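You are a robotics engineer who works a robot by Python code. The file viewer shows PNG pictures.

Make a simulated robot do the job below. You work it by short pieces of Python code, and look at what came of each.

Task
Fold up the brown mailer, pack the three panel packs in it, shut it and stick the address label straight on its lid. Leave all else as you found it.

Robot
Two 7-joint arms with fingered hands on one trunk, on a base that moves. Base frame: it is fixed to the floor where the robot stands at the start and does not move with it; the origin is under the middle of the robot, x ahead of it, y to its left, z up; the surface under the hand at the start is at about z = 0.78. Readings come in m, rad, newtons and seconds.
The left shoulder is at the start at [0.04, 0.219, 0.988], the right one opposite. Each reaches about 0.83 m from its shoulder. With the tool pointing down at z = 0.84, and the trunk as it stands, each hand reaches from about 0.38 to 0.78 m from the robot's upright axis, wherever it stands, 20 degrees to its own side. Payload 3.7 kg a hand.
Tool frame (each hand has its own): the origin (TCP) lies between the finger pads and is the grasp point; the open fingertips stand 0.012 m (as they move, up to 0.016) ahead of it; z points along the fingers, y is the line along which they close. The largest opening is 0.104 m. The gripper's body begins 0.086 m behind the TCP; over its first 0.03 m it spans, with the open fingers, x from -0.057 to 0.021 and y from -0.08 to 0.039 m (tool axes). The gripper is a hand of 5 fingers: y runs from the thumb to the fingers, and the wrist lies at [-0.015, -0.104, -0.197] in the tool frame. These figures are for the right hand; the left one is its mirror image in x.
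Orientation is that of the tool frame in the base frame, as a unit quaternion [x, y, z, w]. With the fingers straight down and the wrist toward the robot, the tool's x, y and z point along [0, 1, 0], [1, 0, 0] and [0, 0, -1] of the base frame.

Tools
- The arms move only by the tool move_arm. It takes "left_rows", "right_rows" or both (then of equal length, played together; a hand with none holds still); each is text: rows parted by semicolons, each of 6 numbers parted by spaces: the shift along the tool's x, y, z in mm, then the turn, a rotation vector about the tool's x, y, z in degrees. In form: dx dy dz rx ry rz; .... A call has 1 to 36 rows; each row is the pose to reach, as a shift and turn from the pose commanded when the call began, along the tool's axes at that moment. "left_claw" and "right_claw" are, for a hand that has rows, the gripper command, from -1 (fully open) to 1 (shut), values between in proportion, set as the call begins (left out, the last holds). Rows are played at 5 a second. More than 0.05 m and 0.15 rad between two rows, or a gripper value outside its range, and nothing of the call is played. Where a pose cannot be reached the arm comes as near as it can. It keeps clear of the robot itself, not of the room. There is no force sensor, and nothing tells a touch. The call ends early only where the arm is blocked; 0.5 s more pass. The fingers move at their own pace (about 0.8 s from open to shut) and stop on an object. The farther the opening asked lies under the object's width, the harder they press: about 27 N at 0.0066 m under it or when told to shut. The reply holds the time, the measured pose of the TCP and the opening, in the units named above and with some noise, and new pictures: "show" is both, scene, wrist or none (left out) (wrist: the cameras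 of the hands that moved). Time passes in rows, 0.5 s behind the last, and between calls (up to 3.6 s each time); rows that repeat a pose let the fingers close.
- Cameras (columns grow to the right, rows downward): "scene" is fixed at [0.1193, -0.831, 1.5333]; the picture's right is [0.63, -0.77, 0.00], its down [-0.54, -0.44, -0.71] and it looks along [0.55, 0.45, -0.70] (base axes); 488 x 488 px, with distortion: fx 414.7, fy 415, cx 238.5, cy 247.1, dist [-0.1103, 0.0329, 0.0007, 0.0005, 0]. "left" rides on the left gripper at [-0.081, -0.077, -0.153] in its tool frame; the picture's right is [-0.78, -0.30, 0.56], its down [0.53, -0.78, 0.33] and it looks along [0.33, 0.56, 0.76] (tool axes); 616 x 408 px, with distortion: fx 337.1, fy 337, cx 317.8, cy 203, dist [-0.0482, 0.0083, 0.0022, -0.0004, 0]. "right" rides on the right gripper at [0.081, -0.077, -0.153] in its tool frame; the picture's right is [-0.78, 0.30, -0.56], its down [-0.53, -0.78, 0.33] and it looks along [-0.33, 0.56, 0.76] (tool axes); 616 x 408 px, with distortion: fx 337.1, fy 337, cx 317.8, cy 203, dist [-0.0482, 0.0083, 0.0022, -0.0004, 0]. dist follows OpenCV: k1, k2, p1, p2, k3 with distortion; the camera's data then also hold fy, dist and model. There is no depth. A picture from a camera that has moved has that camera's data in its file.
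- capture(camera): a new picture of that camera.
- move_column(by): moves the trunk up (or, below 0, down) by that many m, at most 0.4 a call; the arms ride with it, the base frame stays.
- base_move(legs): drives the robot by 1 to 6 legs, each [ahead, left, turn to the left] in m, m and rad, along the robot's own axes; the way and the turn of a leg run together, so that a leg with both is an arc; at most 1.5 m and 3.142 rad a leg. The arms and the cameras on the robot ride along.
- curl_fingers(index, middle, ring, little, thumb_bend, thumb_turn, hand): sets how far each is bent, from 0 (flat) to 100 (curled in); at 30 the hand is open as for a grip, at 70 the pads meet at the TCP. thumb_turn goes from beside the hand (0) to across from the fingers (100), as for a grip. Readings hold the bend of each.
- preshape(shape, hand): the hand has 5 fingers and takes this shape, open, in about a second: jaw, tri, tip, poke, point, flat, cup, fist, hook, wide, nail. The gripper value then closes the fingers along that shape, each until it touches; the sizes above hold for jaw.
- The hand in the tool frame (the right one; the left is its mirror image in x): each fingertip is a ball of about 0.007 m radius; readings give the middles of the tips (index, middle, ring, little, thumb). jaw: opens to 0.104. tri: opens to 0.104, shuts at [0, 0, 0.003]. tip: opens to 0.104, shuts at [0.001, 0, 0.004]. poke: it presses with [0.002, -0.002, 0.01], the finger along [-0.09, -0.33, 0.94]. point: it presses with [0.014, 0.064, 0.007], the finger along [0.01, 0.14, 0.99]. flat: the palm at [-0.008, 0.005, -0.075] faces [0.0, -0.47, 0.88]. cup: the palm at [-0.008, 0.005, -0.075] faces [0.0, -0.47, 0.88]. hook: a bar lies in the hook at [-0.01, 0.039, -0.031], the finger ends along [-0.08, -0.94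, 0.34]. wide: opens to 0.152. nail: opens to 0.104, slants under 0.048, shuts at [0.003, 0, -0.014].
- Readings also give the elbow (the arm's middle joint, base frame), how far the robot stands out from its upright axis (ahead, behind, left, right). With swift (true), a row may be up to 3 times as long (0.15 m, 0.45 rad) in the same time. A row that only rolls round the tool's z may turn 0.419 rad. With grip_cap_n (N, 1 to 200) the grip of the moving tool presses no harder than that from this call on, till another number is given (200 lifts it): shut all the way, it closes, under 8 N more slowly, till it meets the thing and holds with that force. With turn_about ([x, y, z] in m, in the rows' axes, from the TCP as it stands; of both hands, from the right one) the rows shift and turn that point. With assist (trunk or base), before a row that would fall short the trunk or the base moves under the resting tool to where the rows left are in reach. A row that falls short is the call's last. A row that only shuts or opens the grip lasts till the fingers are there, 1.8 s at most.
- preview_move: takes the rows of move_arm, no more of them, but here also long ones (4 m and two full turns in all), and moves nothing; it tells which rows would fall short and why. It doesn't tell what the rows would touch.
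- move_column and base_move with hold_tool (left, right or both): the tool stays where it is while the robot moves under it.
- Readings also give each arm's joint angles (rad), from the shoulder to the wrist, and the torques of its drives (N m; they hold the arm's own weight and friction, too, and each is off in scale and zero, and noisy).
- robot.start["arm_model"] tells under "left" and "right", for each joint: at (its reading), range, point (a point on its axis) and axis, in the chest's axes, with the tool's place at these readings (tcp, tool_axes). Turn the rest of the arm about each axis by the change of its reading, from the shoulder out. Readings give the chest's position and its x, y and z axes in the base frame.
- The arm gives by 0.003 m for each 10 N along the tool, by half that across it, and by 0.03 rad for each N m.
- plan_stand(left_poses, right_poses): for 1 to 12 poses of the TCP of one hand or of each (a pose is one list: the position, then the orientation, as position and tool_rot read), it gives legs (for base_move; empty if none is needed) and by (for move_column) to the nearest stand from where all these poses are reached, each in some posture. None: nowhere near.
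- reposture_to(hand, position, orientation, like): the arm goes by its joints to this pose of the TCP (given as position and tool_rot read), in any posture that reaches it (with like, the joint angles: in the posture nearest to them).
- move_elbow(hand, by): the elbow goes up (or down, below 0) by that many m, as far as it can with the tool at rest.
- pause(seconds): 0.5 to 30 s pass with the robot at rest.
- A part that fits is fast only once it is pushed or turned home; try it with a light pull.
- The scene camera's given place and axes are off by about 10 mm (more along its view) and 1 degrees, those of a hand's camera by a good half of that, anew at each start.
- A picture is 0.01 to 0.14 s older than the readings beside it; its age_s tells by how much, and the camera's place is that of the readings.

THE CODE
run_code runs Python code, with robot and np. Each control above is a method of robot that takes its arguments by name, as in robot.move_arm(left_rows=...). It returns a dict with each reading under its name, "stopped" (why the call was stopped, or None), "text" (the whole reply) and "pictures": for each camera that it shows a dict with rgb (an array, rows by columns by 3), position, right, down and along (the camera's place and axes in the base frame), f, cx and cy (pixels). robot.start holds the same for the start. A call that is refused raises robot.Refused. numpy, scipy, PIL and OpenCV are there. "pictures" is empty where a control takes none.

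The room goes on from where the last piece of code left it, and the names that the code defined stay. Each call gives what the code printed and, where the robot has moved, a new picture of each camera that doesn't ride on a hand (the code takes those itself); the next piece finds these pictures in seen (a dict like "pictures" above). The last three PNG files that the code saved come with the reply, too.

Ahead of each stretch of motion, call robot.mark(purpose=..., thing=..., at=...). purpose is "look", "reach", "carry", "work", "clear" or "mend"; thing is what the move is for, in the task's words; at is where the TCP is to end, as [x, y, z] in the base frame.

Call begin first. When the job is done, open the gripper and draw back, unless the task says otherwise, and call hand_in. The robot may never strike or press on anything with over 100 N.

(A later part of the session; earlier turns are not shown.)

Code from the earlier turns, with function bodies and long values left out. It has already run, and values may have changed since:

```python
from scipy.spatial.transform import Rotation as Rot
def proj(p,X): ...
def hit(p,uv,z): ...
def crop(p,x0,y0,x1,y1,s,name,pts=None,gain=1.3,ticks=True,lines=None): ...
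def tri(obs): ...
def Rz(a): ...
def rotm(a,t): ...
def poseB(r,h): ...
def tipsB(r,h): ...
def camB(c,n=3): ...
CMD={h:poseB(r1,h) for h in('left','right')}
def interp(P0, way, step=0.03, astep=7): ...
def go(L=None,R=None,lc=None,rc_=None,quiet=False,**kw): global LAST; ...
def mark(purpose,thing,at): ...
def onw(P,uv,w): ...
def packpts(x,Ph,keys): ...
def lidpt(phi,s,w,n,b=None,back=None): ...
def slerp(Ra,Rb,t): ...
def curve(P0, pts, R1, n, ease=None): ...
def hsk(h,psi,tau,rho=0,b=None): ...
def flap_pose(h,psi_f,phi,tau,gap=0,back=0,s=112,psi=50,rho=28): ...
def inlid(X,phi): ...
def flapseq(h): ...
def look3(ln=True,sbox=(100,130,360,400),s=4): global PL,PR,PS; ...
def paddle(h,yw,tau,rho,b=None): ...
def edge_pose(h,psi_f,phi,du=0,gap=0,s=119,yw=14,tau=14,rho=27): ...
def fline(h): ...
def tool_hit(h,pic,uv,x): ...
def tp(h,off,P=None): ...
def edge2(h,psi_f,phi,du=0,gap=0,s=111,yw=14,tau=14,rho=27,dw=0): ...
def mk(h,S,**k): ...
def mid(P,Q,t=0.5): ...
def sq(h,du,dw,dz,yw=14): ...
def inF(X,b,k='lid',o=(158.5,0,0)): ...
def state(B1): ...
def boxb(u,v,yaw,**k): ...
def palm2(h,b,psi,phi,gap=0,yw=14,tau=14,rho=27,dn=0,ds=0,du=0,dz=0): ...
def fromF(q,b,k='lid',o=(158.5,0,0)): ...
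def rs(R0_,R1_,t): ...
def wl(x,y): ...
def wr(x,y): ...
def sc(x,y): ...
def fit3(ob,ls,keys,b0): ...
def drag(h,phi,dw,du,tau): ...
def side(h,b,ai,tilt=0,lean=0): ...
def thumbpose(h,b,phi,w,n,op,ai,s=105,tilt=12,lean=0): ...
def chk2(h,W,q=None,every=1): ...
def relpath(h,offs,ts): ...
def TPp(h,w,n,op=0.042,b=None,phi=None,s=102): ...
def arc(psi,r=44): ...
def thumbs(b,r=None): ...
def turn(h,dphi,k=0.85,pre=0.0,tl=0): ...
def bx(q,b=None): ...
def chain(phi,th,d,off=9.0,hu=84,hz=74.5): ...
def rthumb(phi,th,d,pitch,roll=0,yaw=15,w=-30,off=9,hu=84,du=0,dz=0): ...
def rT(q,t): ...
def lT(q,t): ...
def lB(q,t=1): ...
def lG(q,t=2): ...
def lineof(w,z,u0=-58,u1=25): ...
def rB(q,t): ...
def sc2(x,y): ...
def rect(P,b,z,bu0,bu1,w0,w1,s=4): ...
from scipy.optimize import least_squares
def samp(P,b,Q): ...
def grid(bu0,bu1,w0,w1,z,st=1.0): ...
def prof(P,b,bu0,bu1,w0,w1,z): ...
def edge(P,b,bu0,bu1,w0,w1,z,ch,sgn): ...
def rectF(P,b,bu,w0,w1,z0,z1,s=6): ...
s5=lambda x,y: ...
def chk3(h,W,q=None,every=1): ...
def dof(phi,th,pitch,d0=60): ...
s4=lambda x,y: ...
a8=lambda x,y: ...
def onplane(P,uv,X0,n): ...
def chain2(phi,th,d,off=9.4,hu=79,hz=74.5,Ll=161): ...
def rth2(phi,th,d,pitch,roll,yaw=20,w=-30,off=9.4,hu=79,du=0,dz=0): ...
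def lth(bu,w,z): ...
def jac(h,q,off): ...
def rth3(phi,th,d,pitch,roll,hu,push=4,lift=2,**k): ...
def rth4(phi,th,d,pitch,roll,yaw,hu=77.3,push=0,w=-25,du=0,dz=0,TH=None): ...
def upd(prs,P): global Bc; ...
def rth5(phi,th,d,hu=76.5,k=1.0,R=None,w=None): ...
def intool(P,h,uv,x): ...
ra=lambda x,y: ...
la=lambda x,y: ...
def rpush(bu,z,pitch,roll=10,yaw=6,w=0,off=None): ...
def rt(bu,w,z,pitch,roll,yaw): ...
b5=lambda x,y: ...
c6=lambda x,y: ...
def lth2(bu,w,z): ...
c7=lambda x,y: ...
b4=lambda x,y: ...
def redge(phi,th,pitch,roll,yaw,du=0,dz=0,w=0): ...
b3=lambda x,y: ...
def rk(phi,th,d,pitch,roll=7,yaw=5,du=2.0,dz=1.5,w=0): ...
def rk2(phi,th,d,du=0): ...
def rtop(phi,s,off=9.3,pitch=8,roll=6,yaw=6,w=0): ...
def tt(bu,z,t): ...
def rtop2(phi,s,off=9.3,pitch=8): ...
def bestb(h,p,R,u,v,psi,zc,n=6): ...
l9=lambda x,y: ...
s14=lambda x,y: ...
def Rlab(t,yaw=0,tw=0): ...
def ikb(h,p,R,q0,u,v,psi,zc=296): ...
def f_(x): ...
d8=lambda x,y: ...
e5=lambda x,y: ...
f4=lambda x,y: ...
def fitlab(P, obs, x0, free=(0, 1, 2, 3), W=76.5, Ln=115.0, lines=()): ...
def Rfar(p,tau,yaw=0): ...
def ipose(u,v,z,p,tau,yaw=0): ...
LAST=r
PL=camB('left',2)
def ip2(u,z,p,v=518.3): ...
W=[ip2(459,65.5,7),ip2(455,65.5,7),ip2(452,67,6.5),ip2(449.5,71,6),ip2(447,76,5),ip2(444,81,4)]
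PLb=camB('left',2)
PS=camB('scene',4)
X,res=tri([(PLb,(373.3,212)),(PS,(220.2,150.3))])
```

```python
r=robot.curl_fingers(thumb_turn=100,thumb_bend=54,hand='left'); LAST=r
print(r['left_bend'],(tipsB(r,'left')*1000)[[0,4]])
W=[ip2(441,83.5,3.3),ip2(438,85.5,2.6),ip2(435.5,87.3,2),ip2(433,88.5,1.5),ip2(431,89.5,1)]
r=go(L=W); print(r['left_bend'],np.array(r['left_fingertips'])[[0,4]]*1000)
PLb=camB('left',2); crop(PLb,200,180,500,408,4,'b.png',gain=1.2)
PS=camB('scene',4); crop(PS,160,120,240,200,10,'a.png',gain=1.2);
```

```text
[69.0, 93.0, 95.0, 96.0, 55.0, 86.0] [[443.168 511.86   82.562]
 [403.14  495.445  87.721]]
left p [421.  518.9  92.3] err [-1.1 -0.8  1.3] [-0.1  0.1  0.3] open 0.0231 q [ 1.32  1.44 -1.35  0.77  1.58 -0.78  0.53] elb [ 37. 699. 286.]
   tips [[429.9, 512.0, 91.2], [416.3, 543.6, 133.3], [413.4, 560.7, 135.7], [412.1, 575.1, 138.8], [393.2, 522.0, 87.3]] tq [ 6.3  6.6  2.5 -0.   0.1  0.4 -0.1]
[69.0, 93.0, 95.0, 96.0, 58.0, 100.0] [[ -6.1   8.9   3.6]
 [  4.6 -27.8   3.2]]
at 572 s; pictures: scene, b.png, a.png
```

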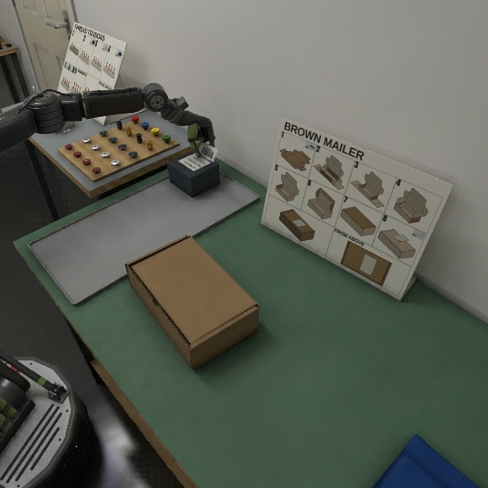

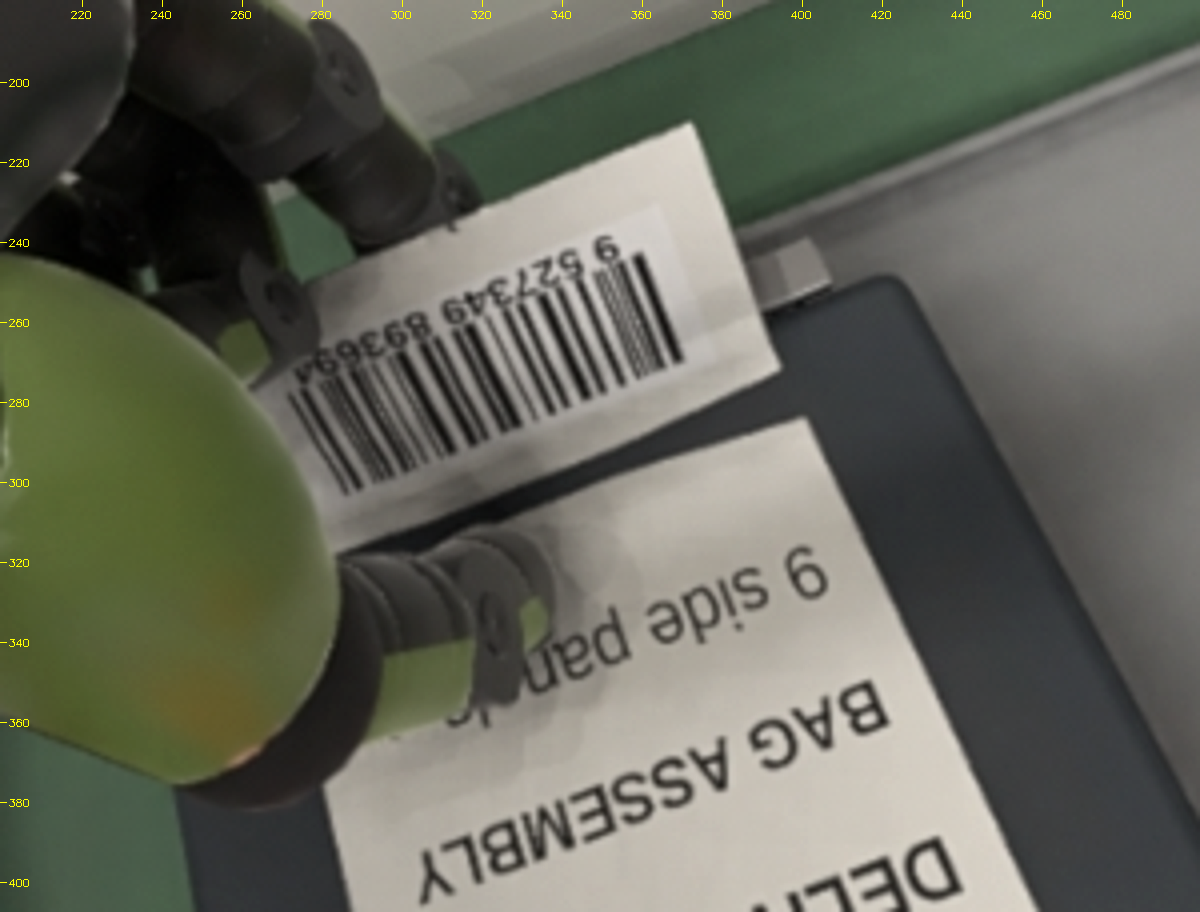

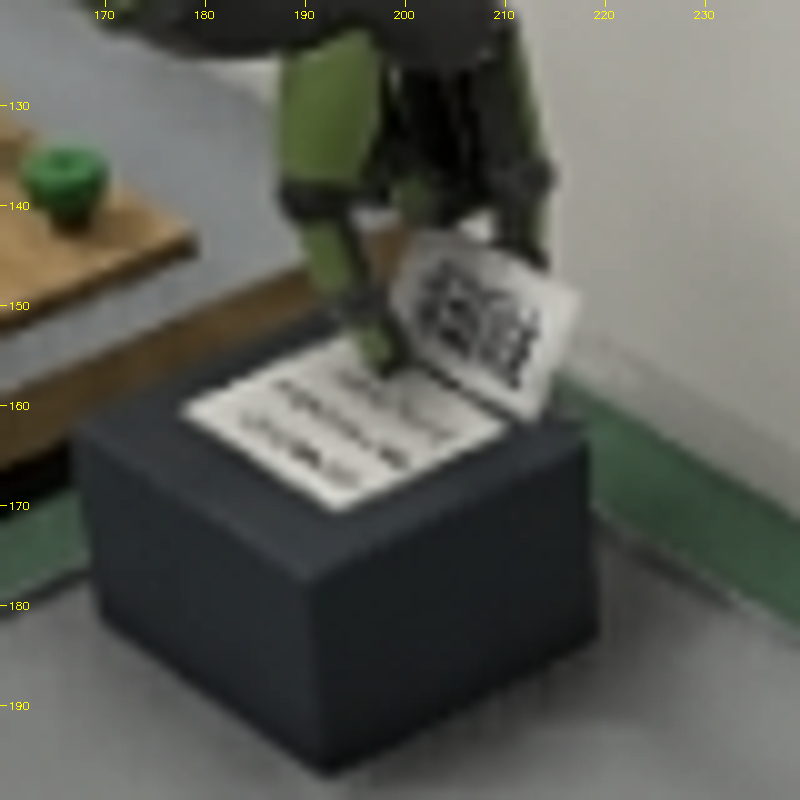

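```python
print(hit(PLb,[(401,284),(360,296),(325,309),(394.5,272),(340,296),(285,317),(459,406)],0.0755)*1000)
X,res=tri([(PLb,(372.5,209.7)),(PS,(217.8,148.3))]); print(X*1000,res)
print(hit(PS,[(193.4,170.2),(177.6,160.2),(210,161.7),(212.7,161)],0.0755)*1000)
crop(PLb,300,190,420,330,9,'b.png',gain=1.3);
```

```text
[[402.351 479.987  75.5  ]
 [404.523 502.981  75.5  ]
 [404.931 523.476  75.5  ]
 [409.837 480.427  75.5  ]
 [408.617 513.301  75.5  ]
 [408.942 546.309  75.5  ]
 [341.775 479.461  75.5  ]]
[435.325 479.27  110.031] [array([-0.5, -5.8]), array([-0.8,  0.6])]
[[343.099 479.632  75.5  ]
 [342.343 556.956  75.5  ]
 [408.567 482.359  75.5  ]
 [417.066 479.833  75.5  ]]
at 572 s; pictures: b.png
```

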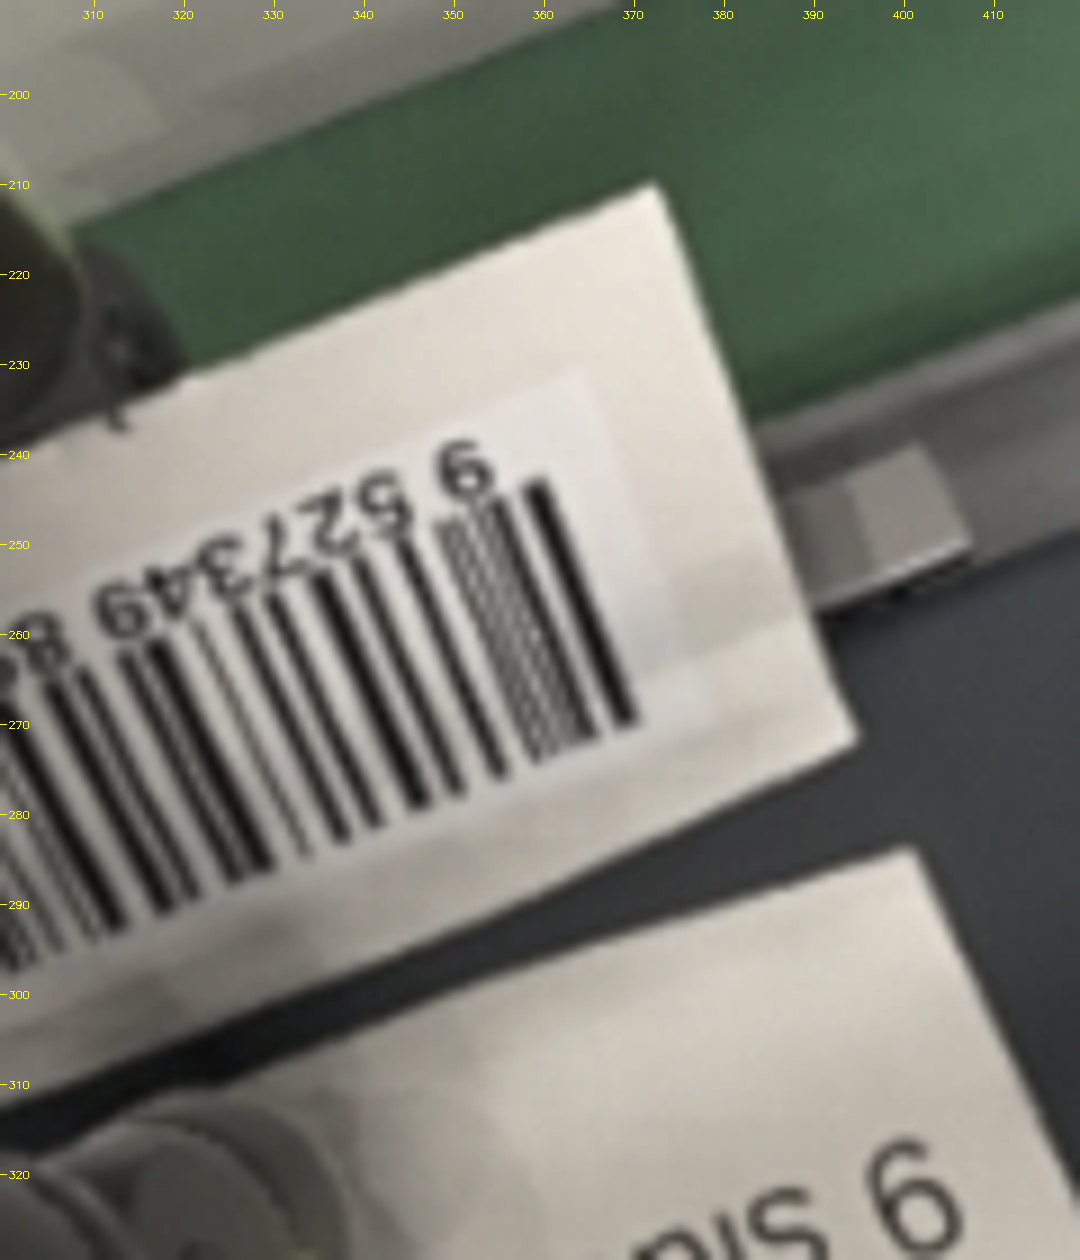

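```python
P0=CMD['left']
mark('reach','address label',P0[0])
r=go(L=[P0],lc=1.0,grip_cap_n=12); print(r['left_bend'],np.array(r['left_fingertips'])[[0,4]]*1000,r['left_shape'])
PLb=camB('left',2); crop(PLb,200,180,500,408,4,'b.png',gain=1.2)
PS=camB('scene',4); crop(PS,160,120,240,200,10,'a.png',gain=1.2);
```

```text
left p [420.  520.1  90.3] err [-2.1  0.4 -0.7] [0.1 0.2 0.1] open 0.0042 q [ 1.32  1.44 -1.35  0.76  1.58 -0.79  0.52] elb [ 36. 699. 284.]
   tips [[424.9, 517.4, 89.6], [416.7, 547.0, 136.8], [411.9, 564.3, 139.2], [412.3, 577.0, 139.9], [413.0, 518.4, 88.4]] tq [ 6.6  8.1  2.6 -1.  -0.1  0.7 -0.2]
[71.0, 97.0, 99.0, 100.0, 69.0, 100.0] [[-2.2  4.9  1.7]
 [-0.9 -7.   2.3]] tip
at 573 s; pictures: scene, b.png, a.png
```

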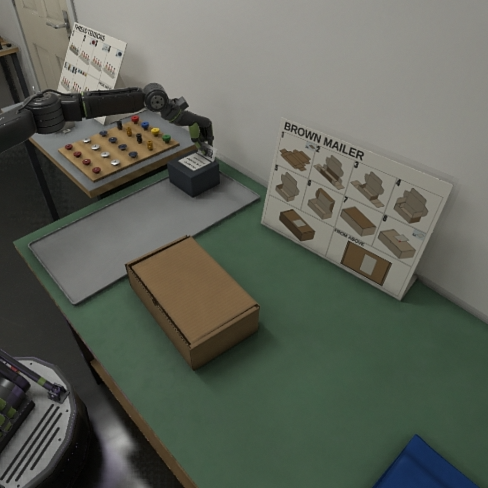

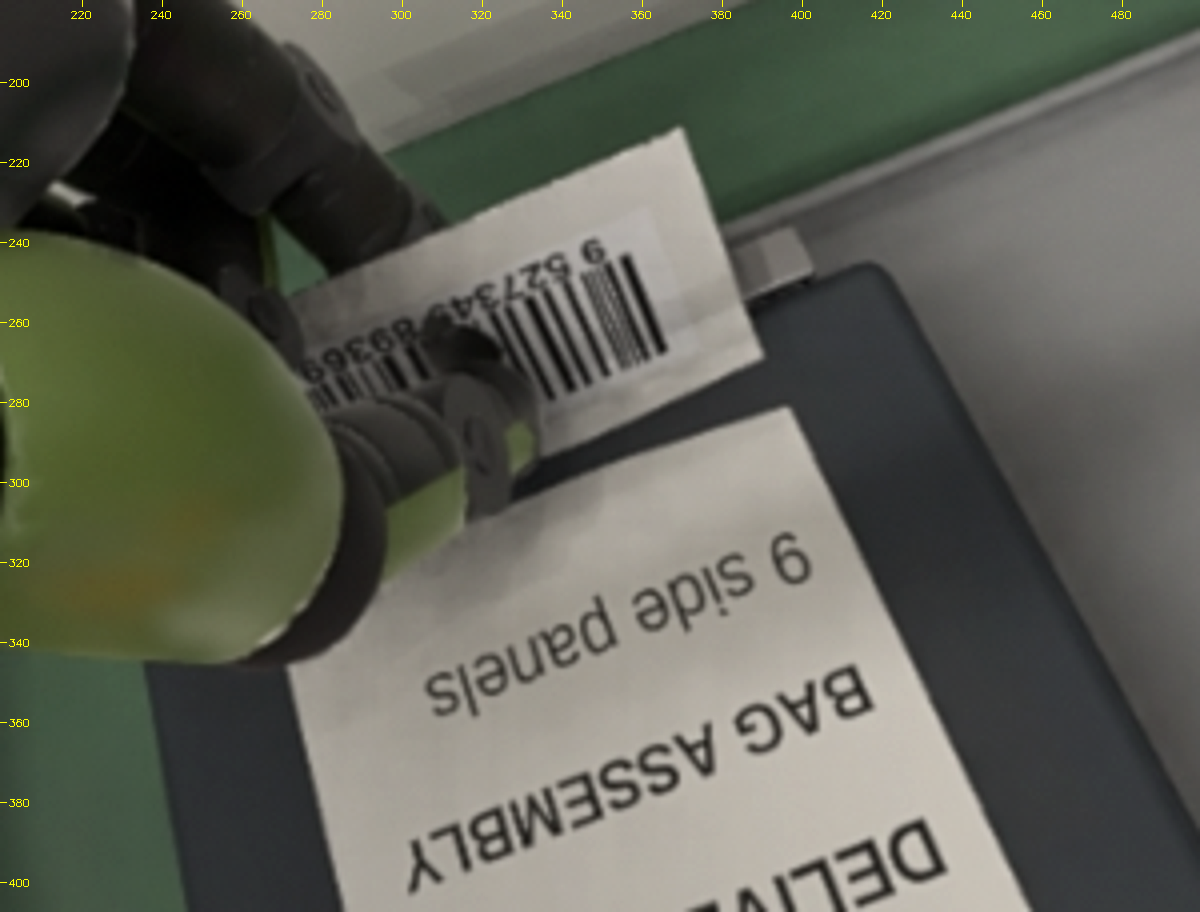

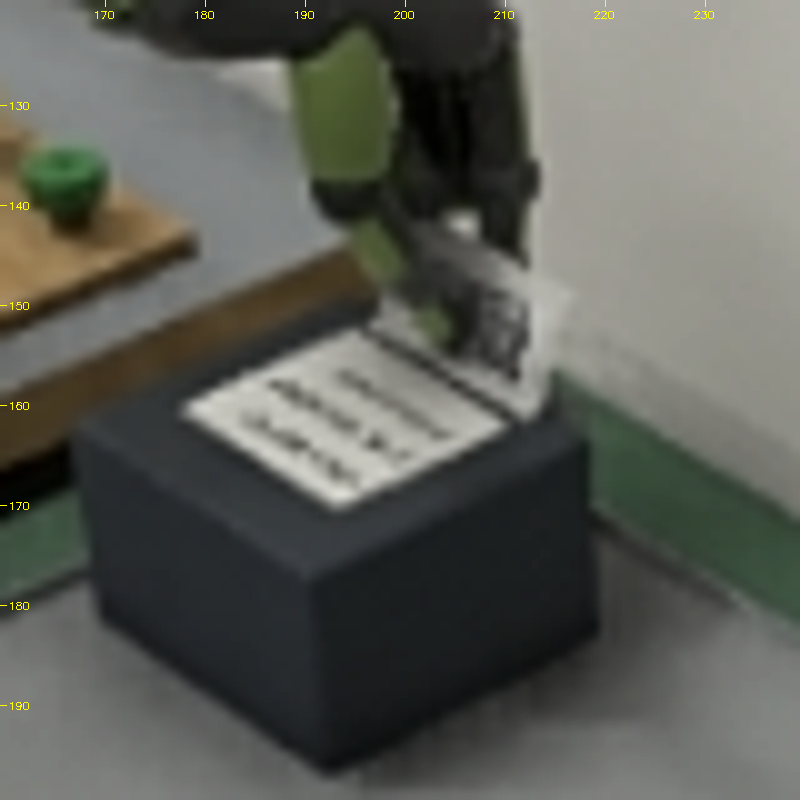

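```python
P0=CMD['left']
mark('work','address label',P0[0]+np.array([-45,0,95])/1000)
W=[(P0[0]+np.array(d)/1000,P0[1]) for d in [(-1,0,3),(-3,0,7),(-5.5,0,12),(-8.5,0,17),(-12,0,23),(-16,0,29)]]
r=go(L=W); print(r['left_bend'],np.array(r['left_fingertips'])[[0,4]]*1000,r['left_shape'])
PLb=camB('left',2); crop(PLb,200,180,500,408,4,'b.png',gain=1.2)
PS=camB('scene',4); crop(PS,160,120,240,200,10,'a.png',gain=1.2);
```

```text
left p [404.6 519.2 119.8] err [-1.4 -0.5 -0.2] [0.1 0.1 0.1] open 0.0035 q [ 1.36  1.52 -1.32  0.92  1.47 -0.86  0.63] elb [ 28. 723. 293.]
   tips [[410.8, 516.9, 117.9], [401.9, 547.3, 171.0], [399.5, 564.9, 172.1], [399.3, 577.8, 173.3], [398.9, 517.1, 118.4]] tq [ 7.2  4.8  3.8 -0.   0.3  0.7 -0.2]
[70.0, 100.0, 100.0, 100.0, 69.0, 100.0] [[-1.5  6.1  2.7]
 [-1.5 -5.8  2. ]] tip
at 575 s; pictures: scene, b.png, a.png
```

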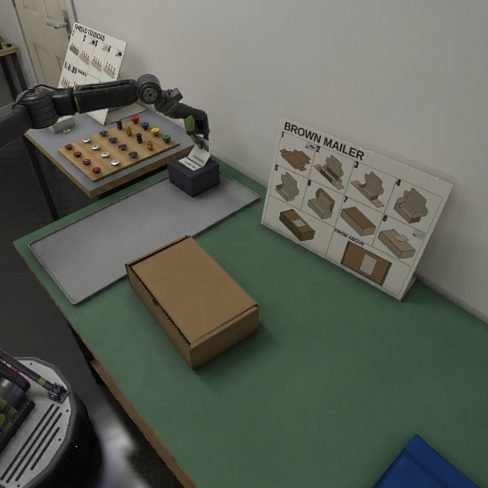

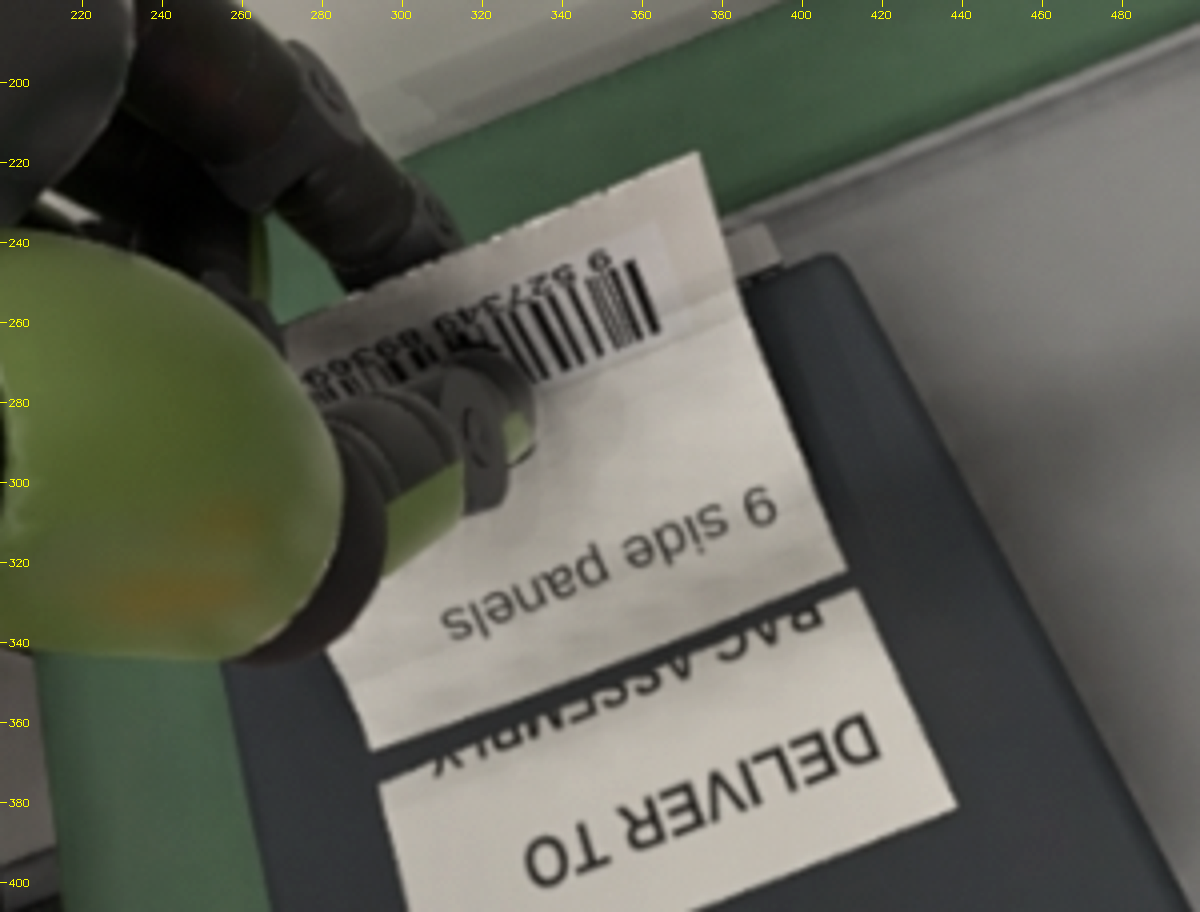

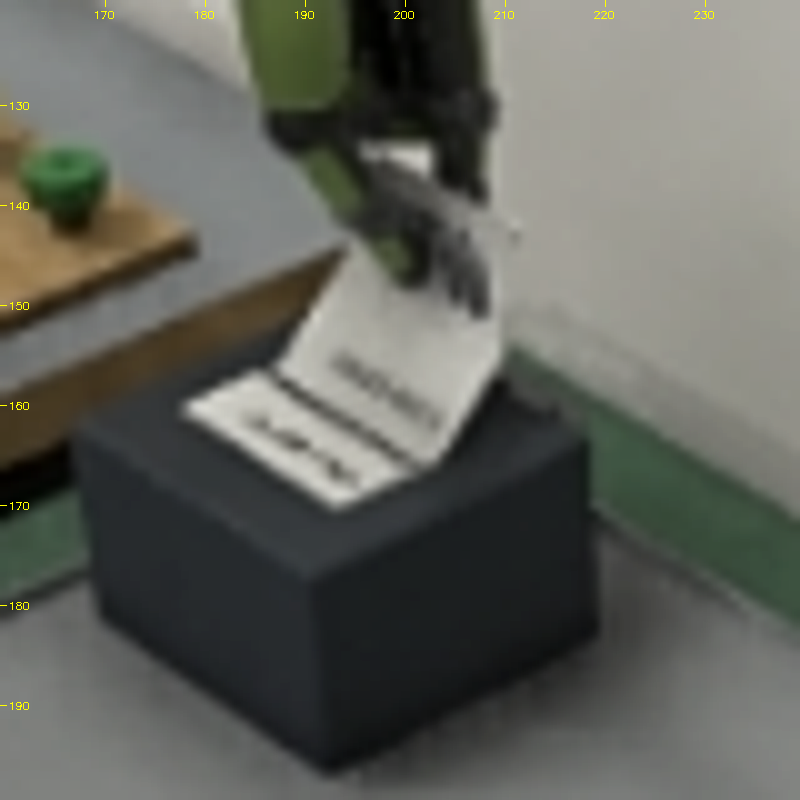

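```python
P0=CMD['left']
W=[(P0[0]+np.array(d)/1000,P0[1]) for d in [(-3,0,5),(-7,0,11),(-11,0,18),(-15,0,25),(-19,0,33),(-22,0,42),(-25,0,52),(-28,0,63),(-30,0,75)]]
chk2('left',W,every=9)
r=go(L=W); print(r['left_bend'],np.array(r['left_fingertips'])[[0,4]]*1000,r['left_shape'])
PLb=camB('left',2); crop(PLb,200,180,500,408,4,'b.png',gain=1.2)
PS=camB('scene',4); crop(PS,140,90,250,200,8,'a.png',gain=1.2);
```

```text
[376. 520. 195.] [ 1.49  1.59 -1.19  1.11  1.3  -1.11  0.72] e 0.0000 m 0.90 elb [ 23. 744. 300.]
 max step 0.04
left p [374.7 519.5 196.1] err [-1.4 -0.2  1.1] [ 0.1  0.1 -0. ] open 0.0033 q [ 1.47  1.59 -1.17  1.1   1.31 -1.11  0.72] elb [ 19. 741. 302.]
   tips [[380.8, 517.1, 194.2], [372.0, 547.6, 247.3], [369.6, 565.2, 248.4], [369.4, 578.1, 249.6], [368.9, 517.4, 194.7]] tq [ 6.   2.6  3.8  0.8  0.1  0.6 -0.2]
[70.0, 100.0, 100.0, 100.0, 69.0, 100.0] [[-1.5  6.1  2.7]
 [-1.5 -5.8  2. ]] tip
at 578 s; pictures: scene, b.png, a.png
```

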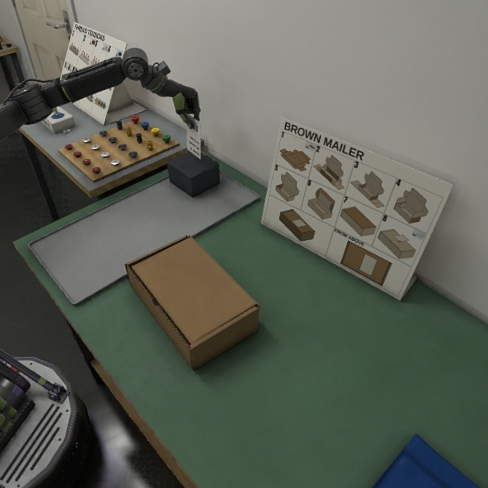

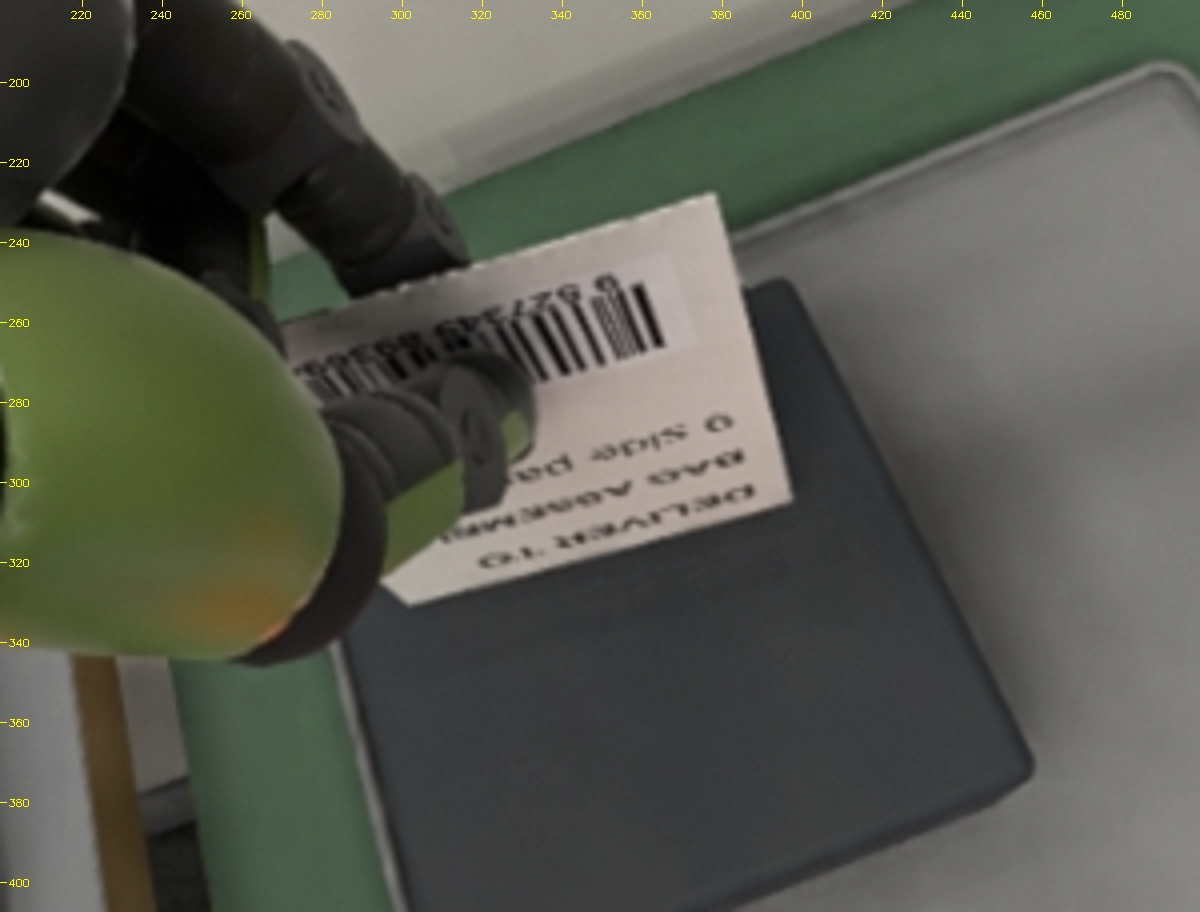

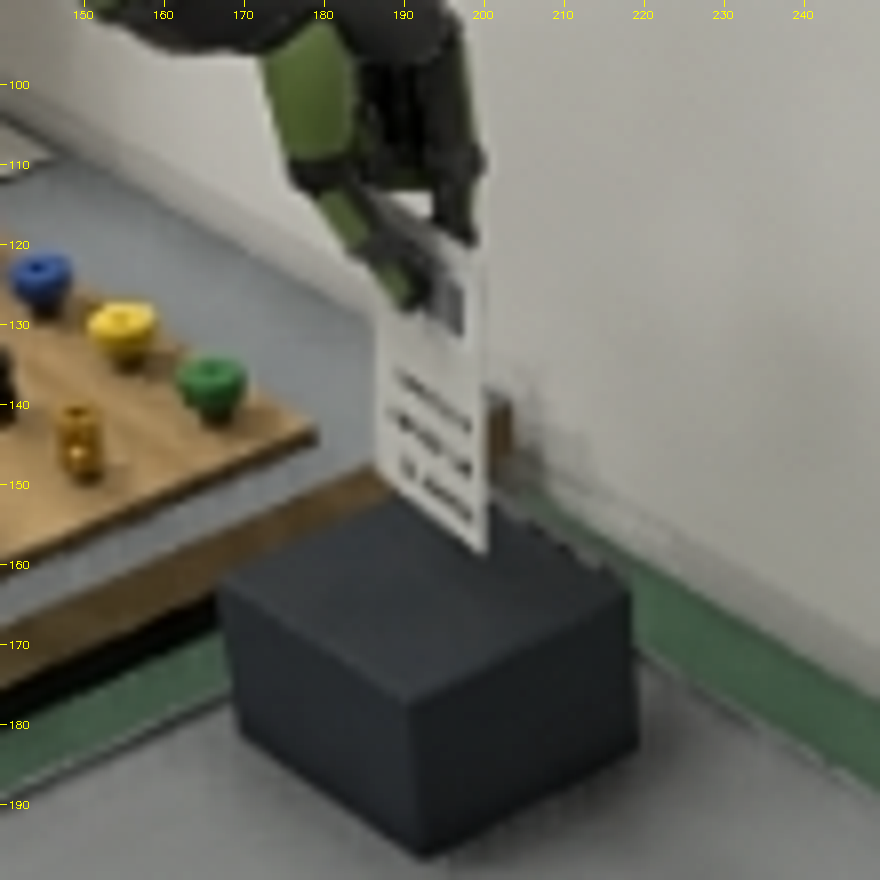

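```python
PLb=camB('left',6); PS=camB('scene',6)
crop(PLb,360,215,400,255,16,'a.png',gain=1.2); crop(PLb,280,290,410,340,12,'b.png',gain=1.2)
def fitl(obs,edges,P,x0=None,W=76.5,Ln=114.0,pin=(-1.5,0.15,2.35),wpin=1.0,quiet=False):
    # label pose in the tool frame; label axes: x toward far(held) end, y left, z printed side; origin at label centre
    C={'FL':(Ln/2,W/2),'FR':(Ln/2,-W/2),'NL':(-Ln/2,W/2),'NR':(-Ln/2,-W/2)}
    Rb=np.c_[[0,0,1.],[0,1.,0],[-1.,0,0]]; R0_=Rfar(1,20).T@Rb
    def mk(x): return x[:3],Rot.from_rotvec(np.radians(x[3:6])).as_matrix()@R0_
    def pt(x,k,Pp): c,Rm=mk(x); return Pp[0]+Pp[1]@(c+Rm@np.array([*C[k],0]))/1000
    def f_(x):
        out=[proj(p,pt(x,k,Pp))[0]-uv for p,Pp,k,uv in obs]
        for p,Pp,(k1,k2),uv in edges:
            Q=proj(p,np.linspace(pt(x,k1,Pp),pt(x,k2,Pp),60)); i=min(58,np.argmin(np.linalg.norm(Q-uv,axis=1))); t=Q[i+1]-Q[i]; t/=np.linalg.norm(t); d=np.array(uv)-Q[i]
            out.append([t[0]*d[1]-t[1]*d[0]])
        c,Rm=mk(x); out.append([wpin*(np.array(pin)-c)@Rm[:,2]])
        return np.concatenate(out)
    s=least_squares(f_,x0 if x0 is not None else np.r_[R0_@[-35,0,0],0,0,0],diff_step=1e-4); c,Rm=mk(s.x)
    if not quiet:
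        print('res',s.fun.round(1)); print('pinch in label',(Rm.T@(np.array(pin)-c)).round(1))
        for k in C: print(k,(pt(s.x,k,P)*1000).round(1))
        print((P[1]@Rm).round(3))
    return c,Rm
Pm=poseB(LAST,'left')
cL,RL=fitl([(PLb,Pm,'FR',(378.5,227.3)),(PLb,Pm,'NR',(397.5,304.2)),(PLb,Pm,'NL',(302,330.5))],[(PLb,Pm,('FL','FR'),(271,260.3)),(PLb,Pm,('FL','NL'),(294.3,324.5))],Pm)
```

```text
res [ 0.   0.2  0.8 -0.3 -0.6  0.1  0.  -0.2  0.6]
pinch in label [33.8 -2.2  0.6]
FL [381.5 557.6 216.9]
FR [373.3 481.5 218.2]
NL [373.  556.6 103.2]
NR [364.8 480.6 104.5]
[[ 0.074  0.107 -0.991]
 [ 0.008  0.994  0.108]
 [ 0.997 -0.016  0.073]]
at 578 s; pictures: a.png, b.png
```

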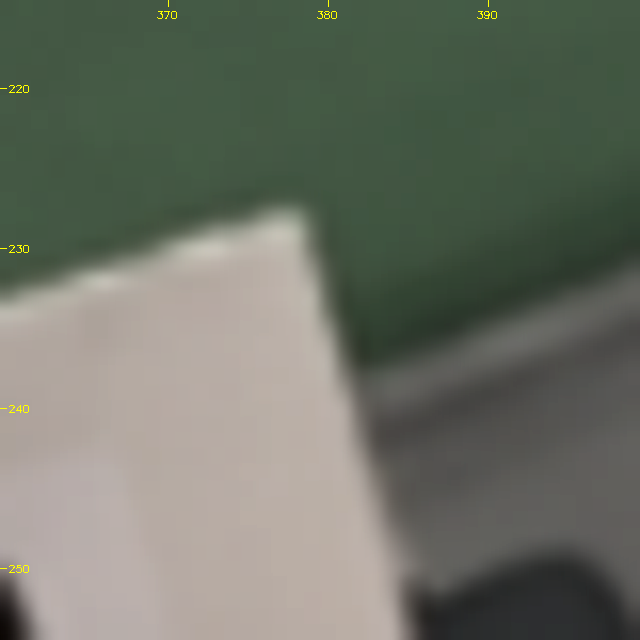

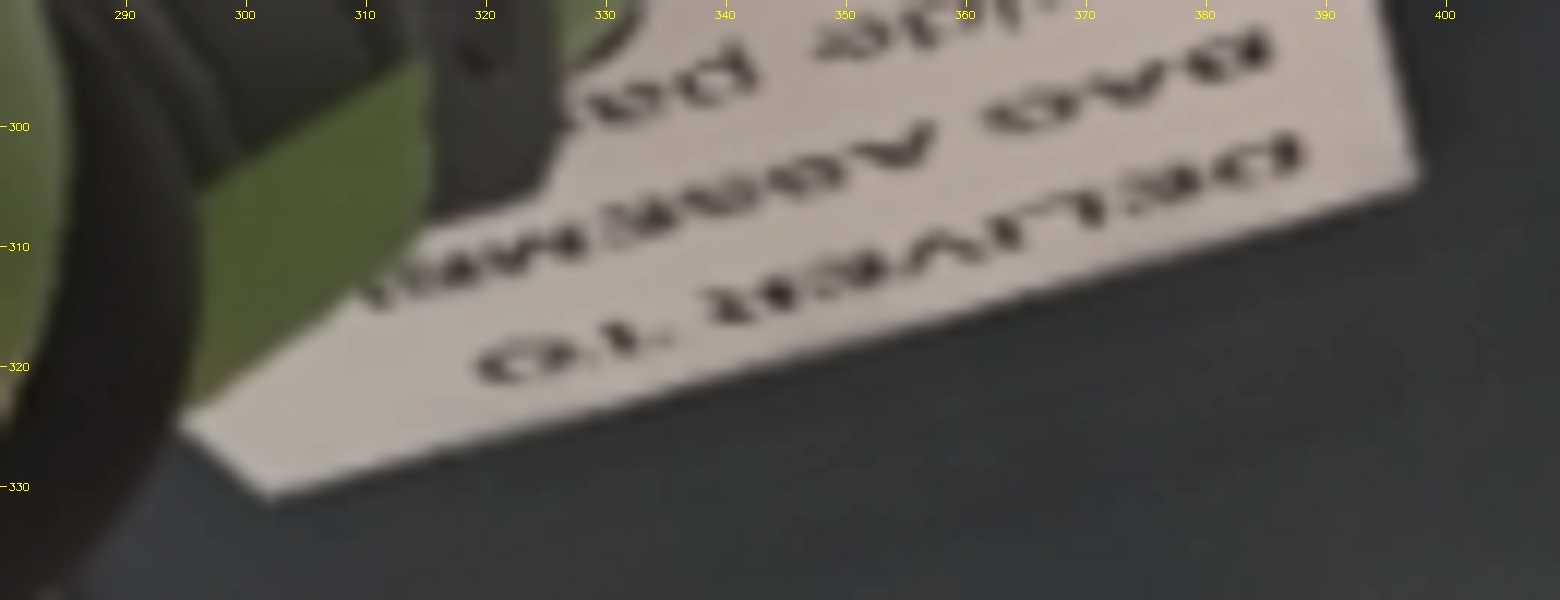

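```python
PIN=np.array([-1.5,0.15,2.35])
def Rl(th,yaw): return Rz(np.radians(yaw))@rotm([0,1,0],-np.radians(th))
LID={'c':np.array([65.6,132.1,75.0]),'yaw':-6.0}
def lidpt(a,b=0,h=0): return LID['c']+Rz(np.radians(LID['yaw']))@np.array([a,b,h+a*0.019])
def ppose(a,h,th,b=None):
    # pinch point at a along the lid's axis, h over the lid; held end inclined by th
    pl=RL.T@(PIN-cL); R=Rl(th,LID['yaw'])@RL.T
    return ((lidpt(a,pl[1] if b is None else b,h)-R@PIN)/1000,R)
S=91.0
def straight(th,h0): return ppose(-57+S*np.cos(np.radians(th)),h0+S*np.sin(np.radians(th)),th)
HP=np.array([[-1.5,6,2.7],[-1.5,14,-13],[-1.5,24,-35],[-1.5,-6,2],[10,26,-40],[10,8,-32],[26,26,-45],[26,5,-38],[42,22,-55],[40,3,-48],[57,39,-86],[57,-80,-86],[-21,39,-86]])
for th in (65,55,45):
    print(th); W=[straight(th,30),straight(th,0),ppose(19+15*np.cos(np.radians(th)),15*np.sin(np.radians(th))+1,th)]
    chk2('left',interp(CMD['left'],[(W[0][0],W[0][1],12),(W[1][0],W[1][1],12),(W[2][0],W[2][1],12)]),every=12)
    P=W[2]; print('  heights',((P[0]*1000+HP@P[1].T)[:,2]-75.5).round(0))
```

```text
65
  [ 47. 134. 189.] [ 1.56  0.73 -1.21  1.36  1.13 -1.71  1.76] e 0.0001 m 0.29 elb [ 26. 481. 299.]
  [ 47. 134. 159.] [ 1.51  0.75 -1.22  1.39  1.12 -1.66  1.78] e 0.0000 m 0.34 elb [ 28. 486. 285.]
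  [ 91. 129.  92.] [ 1.4   0.76 -1.25  1.25  1.07 -1.48  1.69] e 0.0001 m 0.52 elb [ 28. 489. 259.]
 max step 0.15
  heights [ 12.  24.  40.  17.  41.  40.  41.  42.  47.  48.  65. 105.  86.]
55
  [ 61. 133. 181.] [ 1.56  0.71 -1.19  1.16  1.27 -1.69  1.64] e 0.0001 m 0.32 elb [ 23. 474. 299.]
  [ 61. 133. 151.] [ 1.51  0.73 -1.2   1.19  1.26 -1.64  1.66] e 0.0000 m 0.37 elb [ 25. 479. 285.]
  [ 94. 129.  91.] [ 1.41  0.72 -1.22  1.06  1.23 -1.5   1.55] e 0.0001 m 0.51 elb [ 23. 478. 262.]
 max step 0.13
  heights [ 10.  19.  33.  17.  33.  36.  34.  38.  41.  45.  55. 113.  73.]
45
  [ 74. 131. 171.] [ 1.56  0.66 -1.17  0.91  1.39 -1.69  1.5 ] e 0.0001 m 0.31 elb [ 16. 459. 300.]
  [ 74. 131. 141.] [ 1.5   0.67 -1.18  0.94  1.38 -1.64  1.5 ] e 0.0000 m 0.37 elb [ 18. 464. 284.]
  [ 96. 129.  89.] [ 1.43  0.65 -1.19  0.82  1.37 -1.54  1.4 ] e 0.0001 m 0.47 elb [ 13. 458. 265.]
 max step 0.12
  heights [  8.  14.  24.  16.  25.  30.  26.  34.  33.  40.  42. 118.  57.]
at 578 s; pictures: none, as the robot has not moved
```

```python
A=straight(55,22); P0=CMD['left']
n=20; W=[]
for i in range(1,n+1):
    t=i/n; s=t*t*(3-2*t)
    W.append((P0[0]+(A[0]-P0[0])*s+np.array([0,0,0.012*np.sin(np.pi*s)]),rs(P0[1],A[1],s)))
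chk2('left',W,every=5)
mark('carry','address label',ppose(27.6,13.3,55)[0])
r=go(L=W); print(r['left_bend'],np.array(r['left_fingertips'])[[0,4]]*1000)
PLc=camB('left',6); crop(PLc,0,0,616,408,2.5,'b.png',gain=1.2)
PS=camB('scene',6); crop(PS,100,170,280,350,6,'a.png',gain=1.2);
```

```text
[327. 459. 197.] [ 1.48  1.54 -1.16  1.29  1.24 -1.26  0.94] e 0.0000 m 0.75 elb [ 29. 729. 299.]
  [219. 326. 196.] [ 1.52  1.28 -1.15  1.43  1.21 -1.55  1.31] e 0.0000 m 0.46 elb [ 50. 651. 296.]
  [111. 193. 182.] [ 1.54  0.91 -1.18  1.31  1.24 -1.67  1.58] e 0.0000 m 0.34 elb [ 44. 534. 295.]
  [ 61. 133. 173.] [ 1.54  0.72 -1.19  1.17  1.26 -1.68  1.64] e 0.0000 m 0.33 elb [ 24. 476. 295.]
 max step 0.08
left p [ 60.5 132.1 174.6] err [-0.8 -0.4  1.5] [0.1 0.3 0. ] open 0.0002 q [ 1.55  0.73 -1.2   1.17  1.28 -1.67  1.64] elb [ 22. 478. 303.]
   tips [[64.2, 129.3, 168.3], [85.0, 156.5, 221.8], [83.9, 173.9, 225.2], [83.2, 187.2, 227.9], [54.0, 130.6, 175.4]] tq [15.7  1.5  3.6  1.4 -0.   0.2 -0.2]
[70.0, 100.0, 100.0, 100.0, 70.0, 100.0] [[-1.8  6.3  4.3]
 [-0.7 -6.1  2.9]]
at 583 s; pictures: scene, b.png, a.png
```

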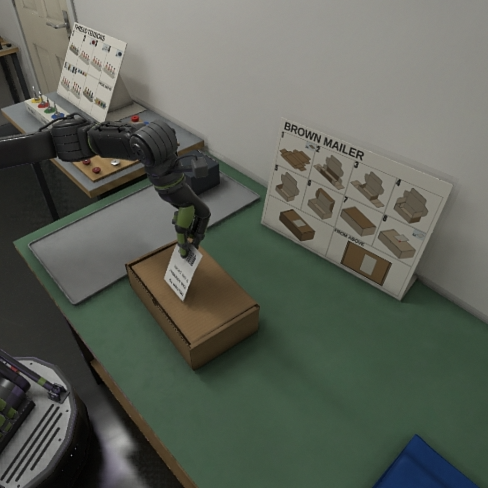

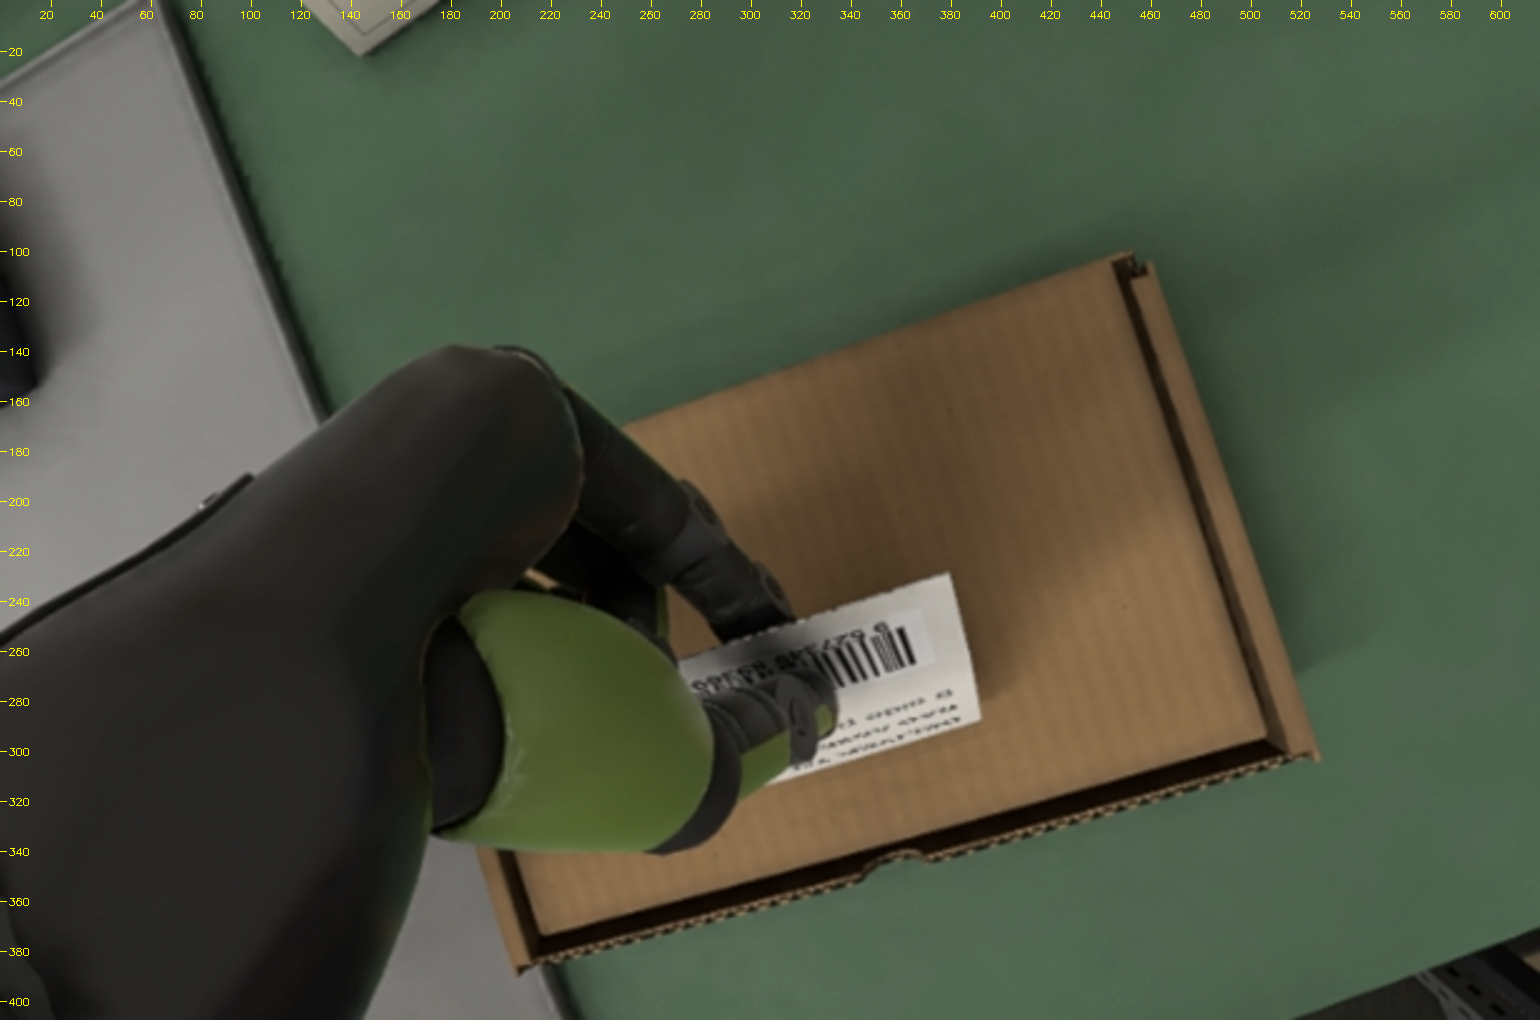

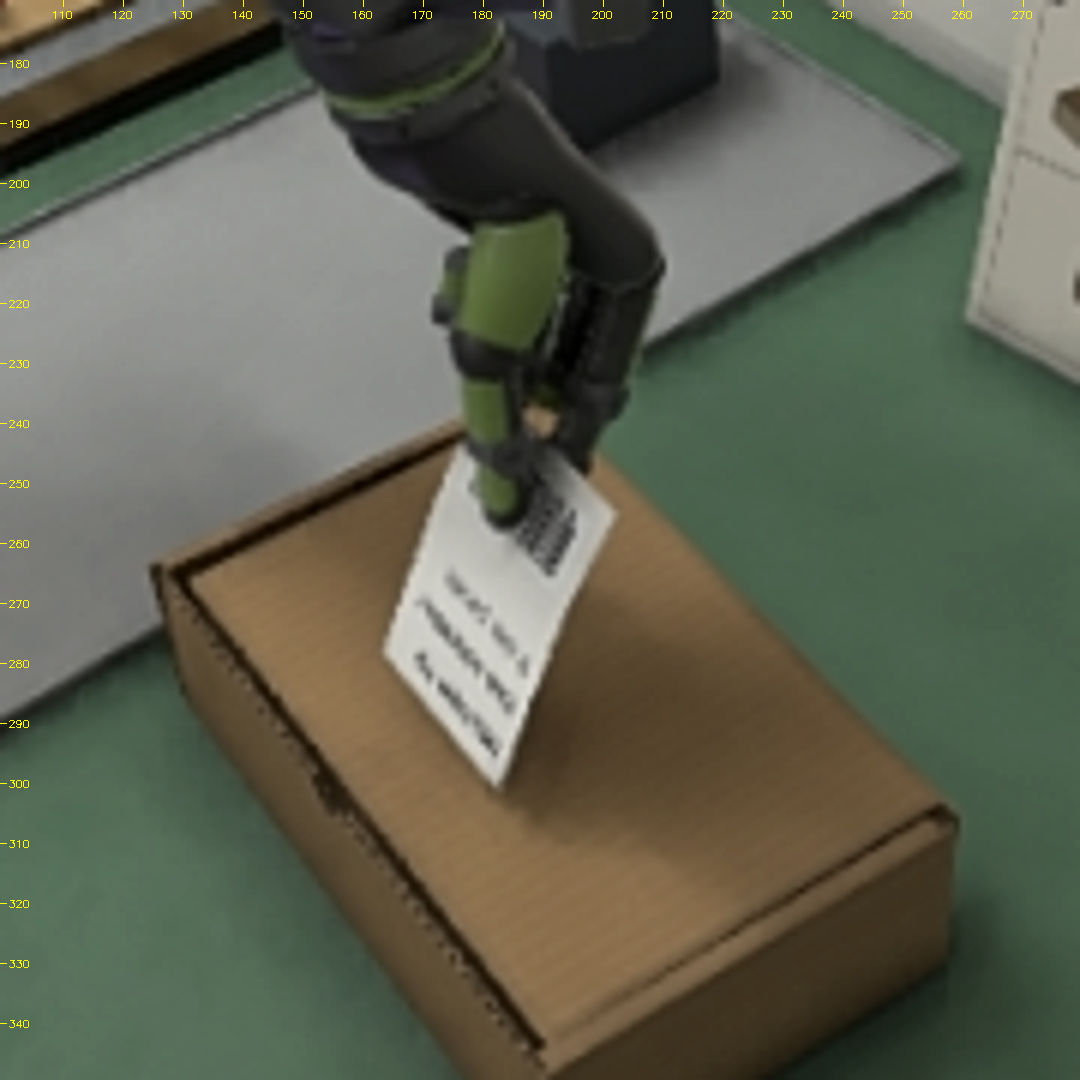

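```python
crop(PLc,420,85,480,125,12,'a.png',gain=1.4); crop(PLc,480,275,540,315,12,'b.png',gain=1.4); crop(PLc,190,350,250,395,12,'c.png',gain=1.4)
A1=hit(PLc,[(444.5,103.5),(250,169.3)],0.0765)*1000; A2=hit(PLc,[(506,294.5),(216,373.5)],0.0735)*1000
print('wrist BR,back',A1.round(1),'FR,FL',A2.round(1))
print('yaw back',np.degrees(np.arctan2(-(A1[1]-A1[0])[0],(A1[1]-A1[0])[1])),'front',np.degrees(np.arctan2(-(A2[1]-A2[0])[0],(A2[1]-A2[0])[1])),'right',np.degrees(np.arctan2((A1[0]-A2[0])[1],(A1[0]-A2[0])[0])))
print('scene',(hit(PS,[(255.5,304)],0.0765)*1000).round(1),(hit(PS,[(190.3,343),(131.3,266)],0.0735)*1000).round(1))
for k,a,b in [('FR',(379.5,228.5),(202.2,255)),('NR',(392,287),(182.6,300.8))]:
    X,res=tri([(PLc,a),(PS,b)]); print(k,(X*1000).round(1),res)
for k,a,b in [('lidBR',(444.5,103.5),(255.5,304)),('lidFR',(506,294.5),(190.3,343)),('lidFL',(216,373.5),(131.3,266))]:
    X,res=tri([(PLc,a),(PS,b)]); print(k,(X*1000).round(1),res)
```

```text
wrist BR,back [[131.3   1.4  76.5]
 [149.  168.4  76.5]] FR,FL [[-26.7  18.8  73.5]
 [ -1.  269.5  73.5]]
yaw back -6.069646942973033 front -5.858514390623621 right -6.2626121048548224
scene [[128.2  -1.4  76.5]] [[-26.9  16.3  73.5]
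 [ -0.3 268.   73.5]]
FR [ 70.8  90.8 188.4] [array([ 0.6, -2.3]), array([-0.6, -0. ])]
NR [17.4 97.9 89.5] [array([ 0.4, -1.3]), array([-0.5, -0.1])]
lidBR [131.2   0.6  72.8] [array([-0.1,  1. ]), array([ 0.3, -0.2])]
lidFR [-26.8  17.8  71.8] [array([ 0.3, -0.9]), array([-0.4, -0. ])]
lidFL [ -0.6 268.5  73.8] [array([ 0.6, -0.7]), array([-0.3, -0.2])]
at 583 s; pictures: a.png, b.png, c.png
```

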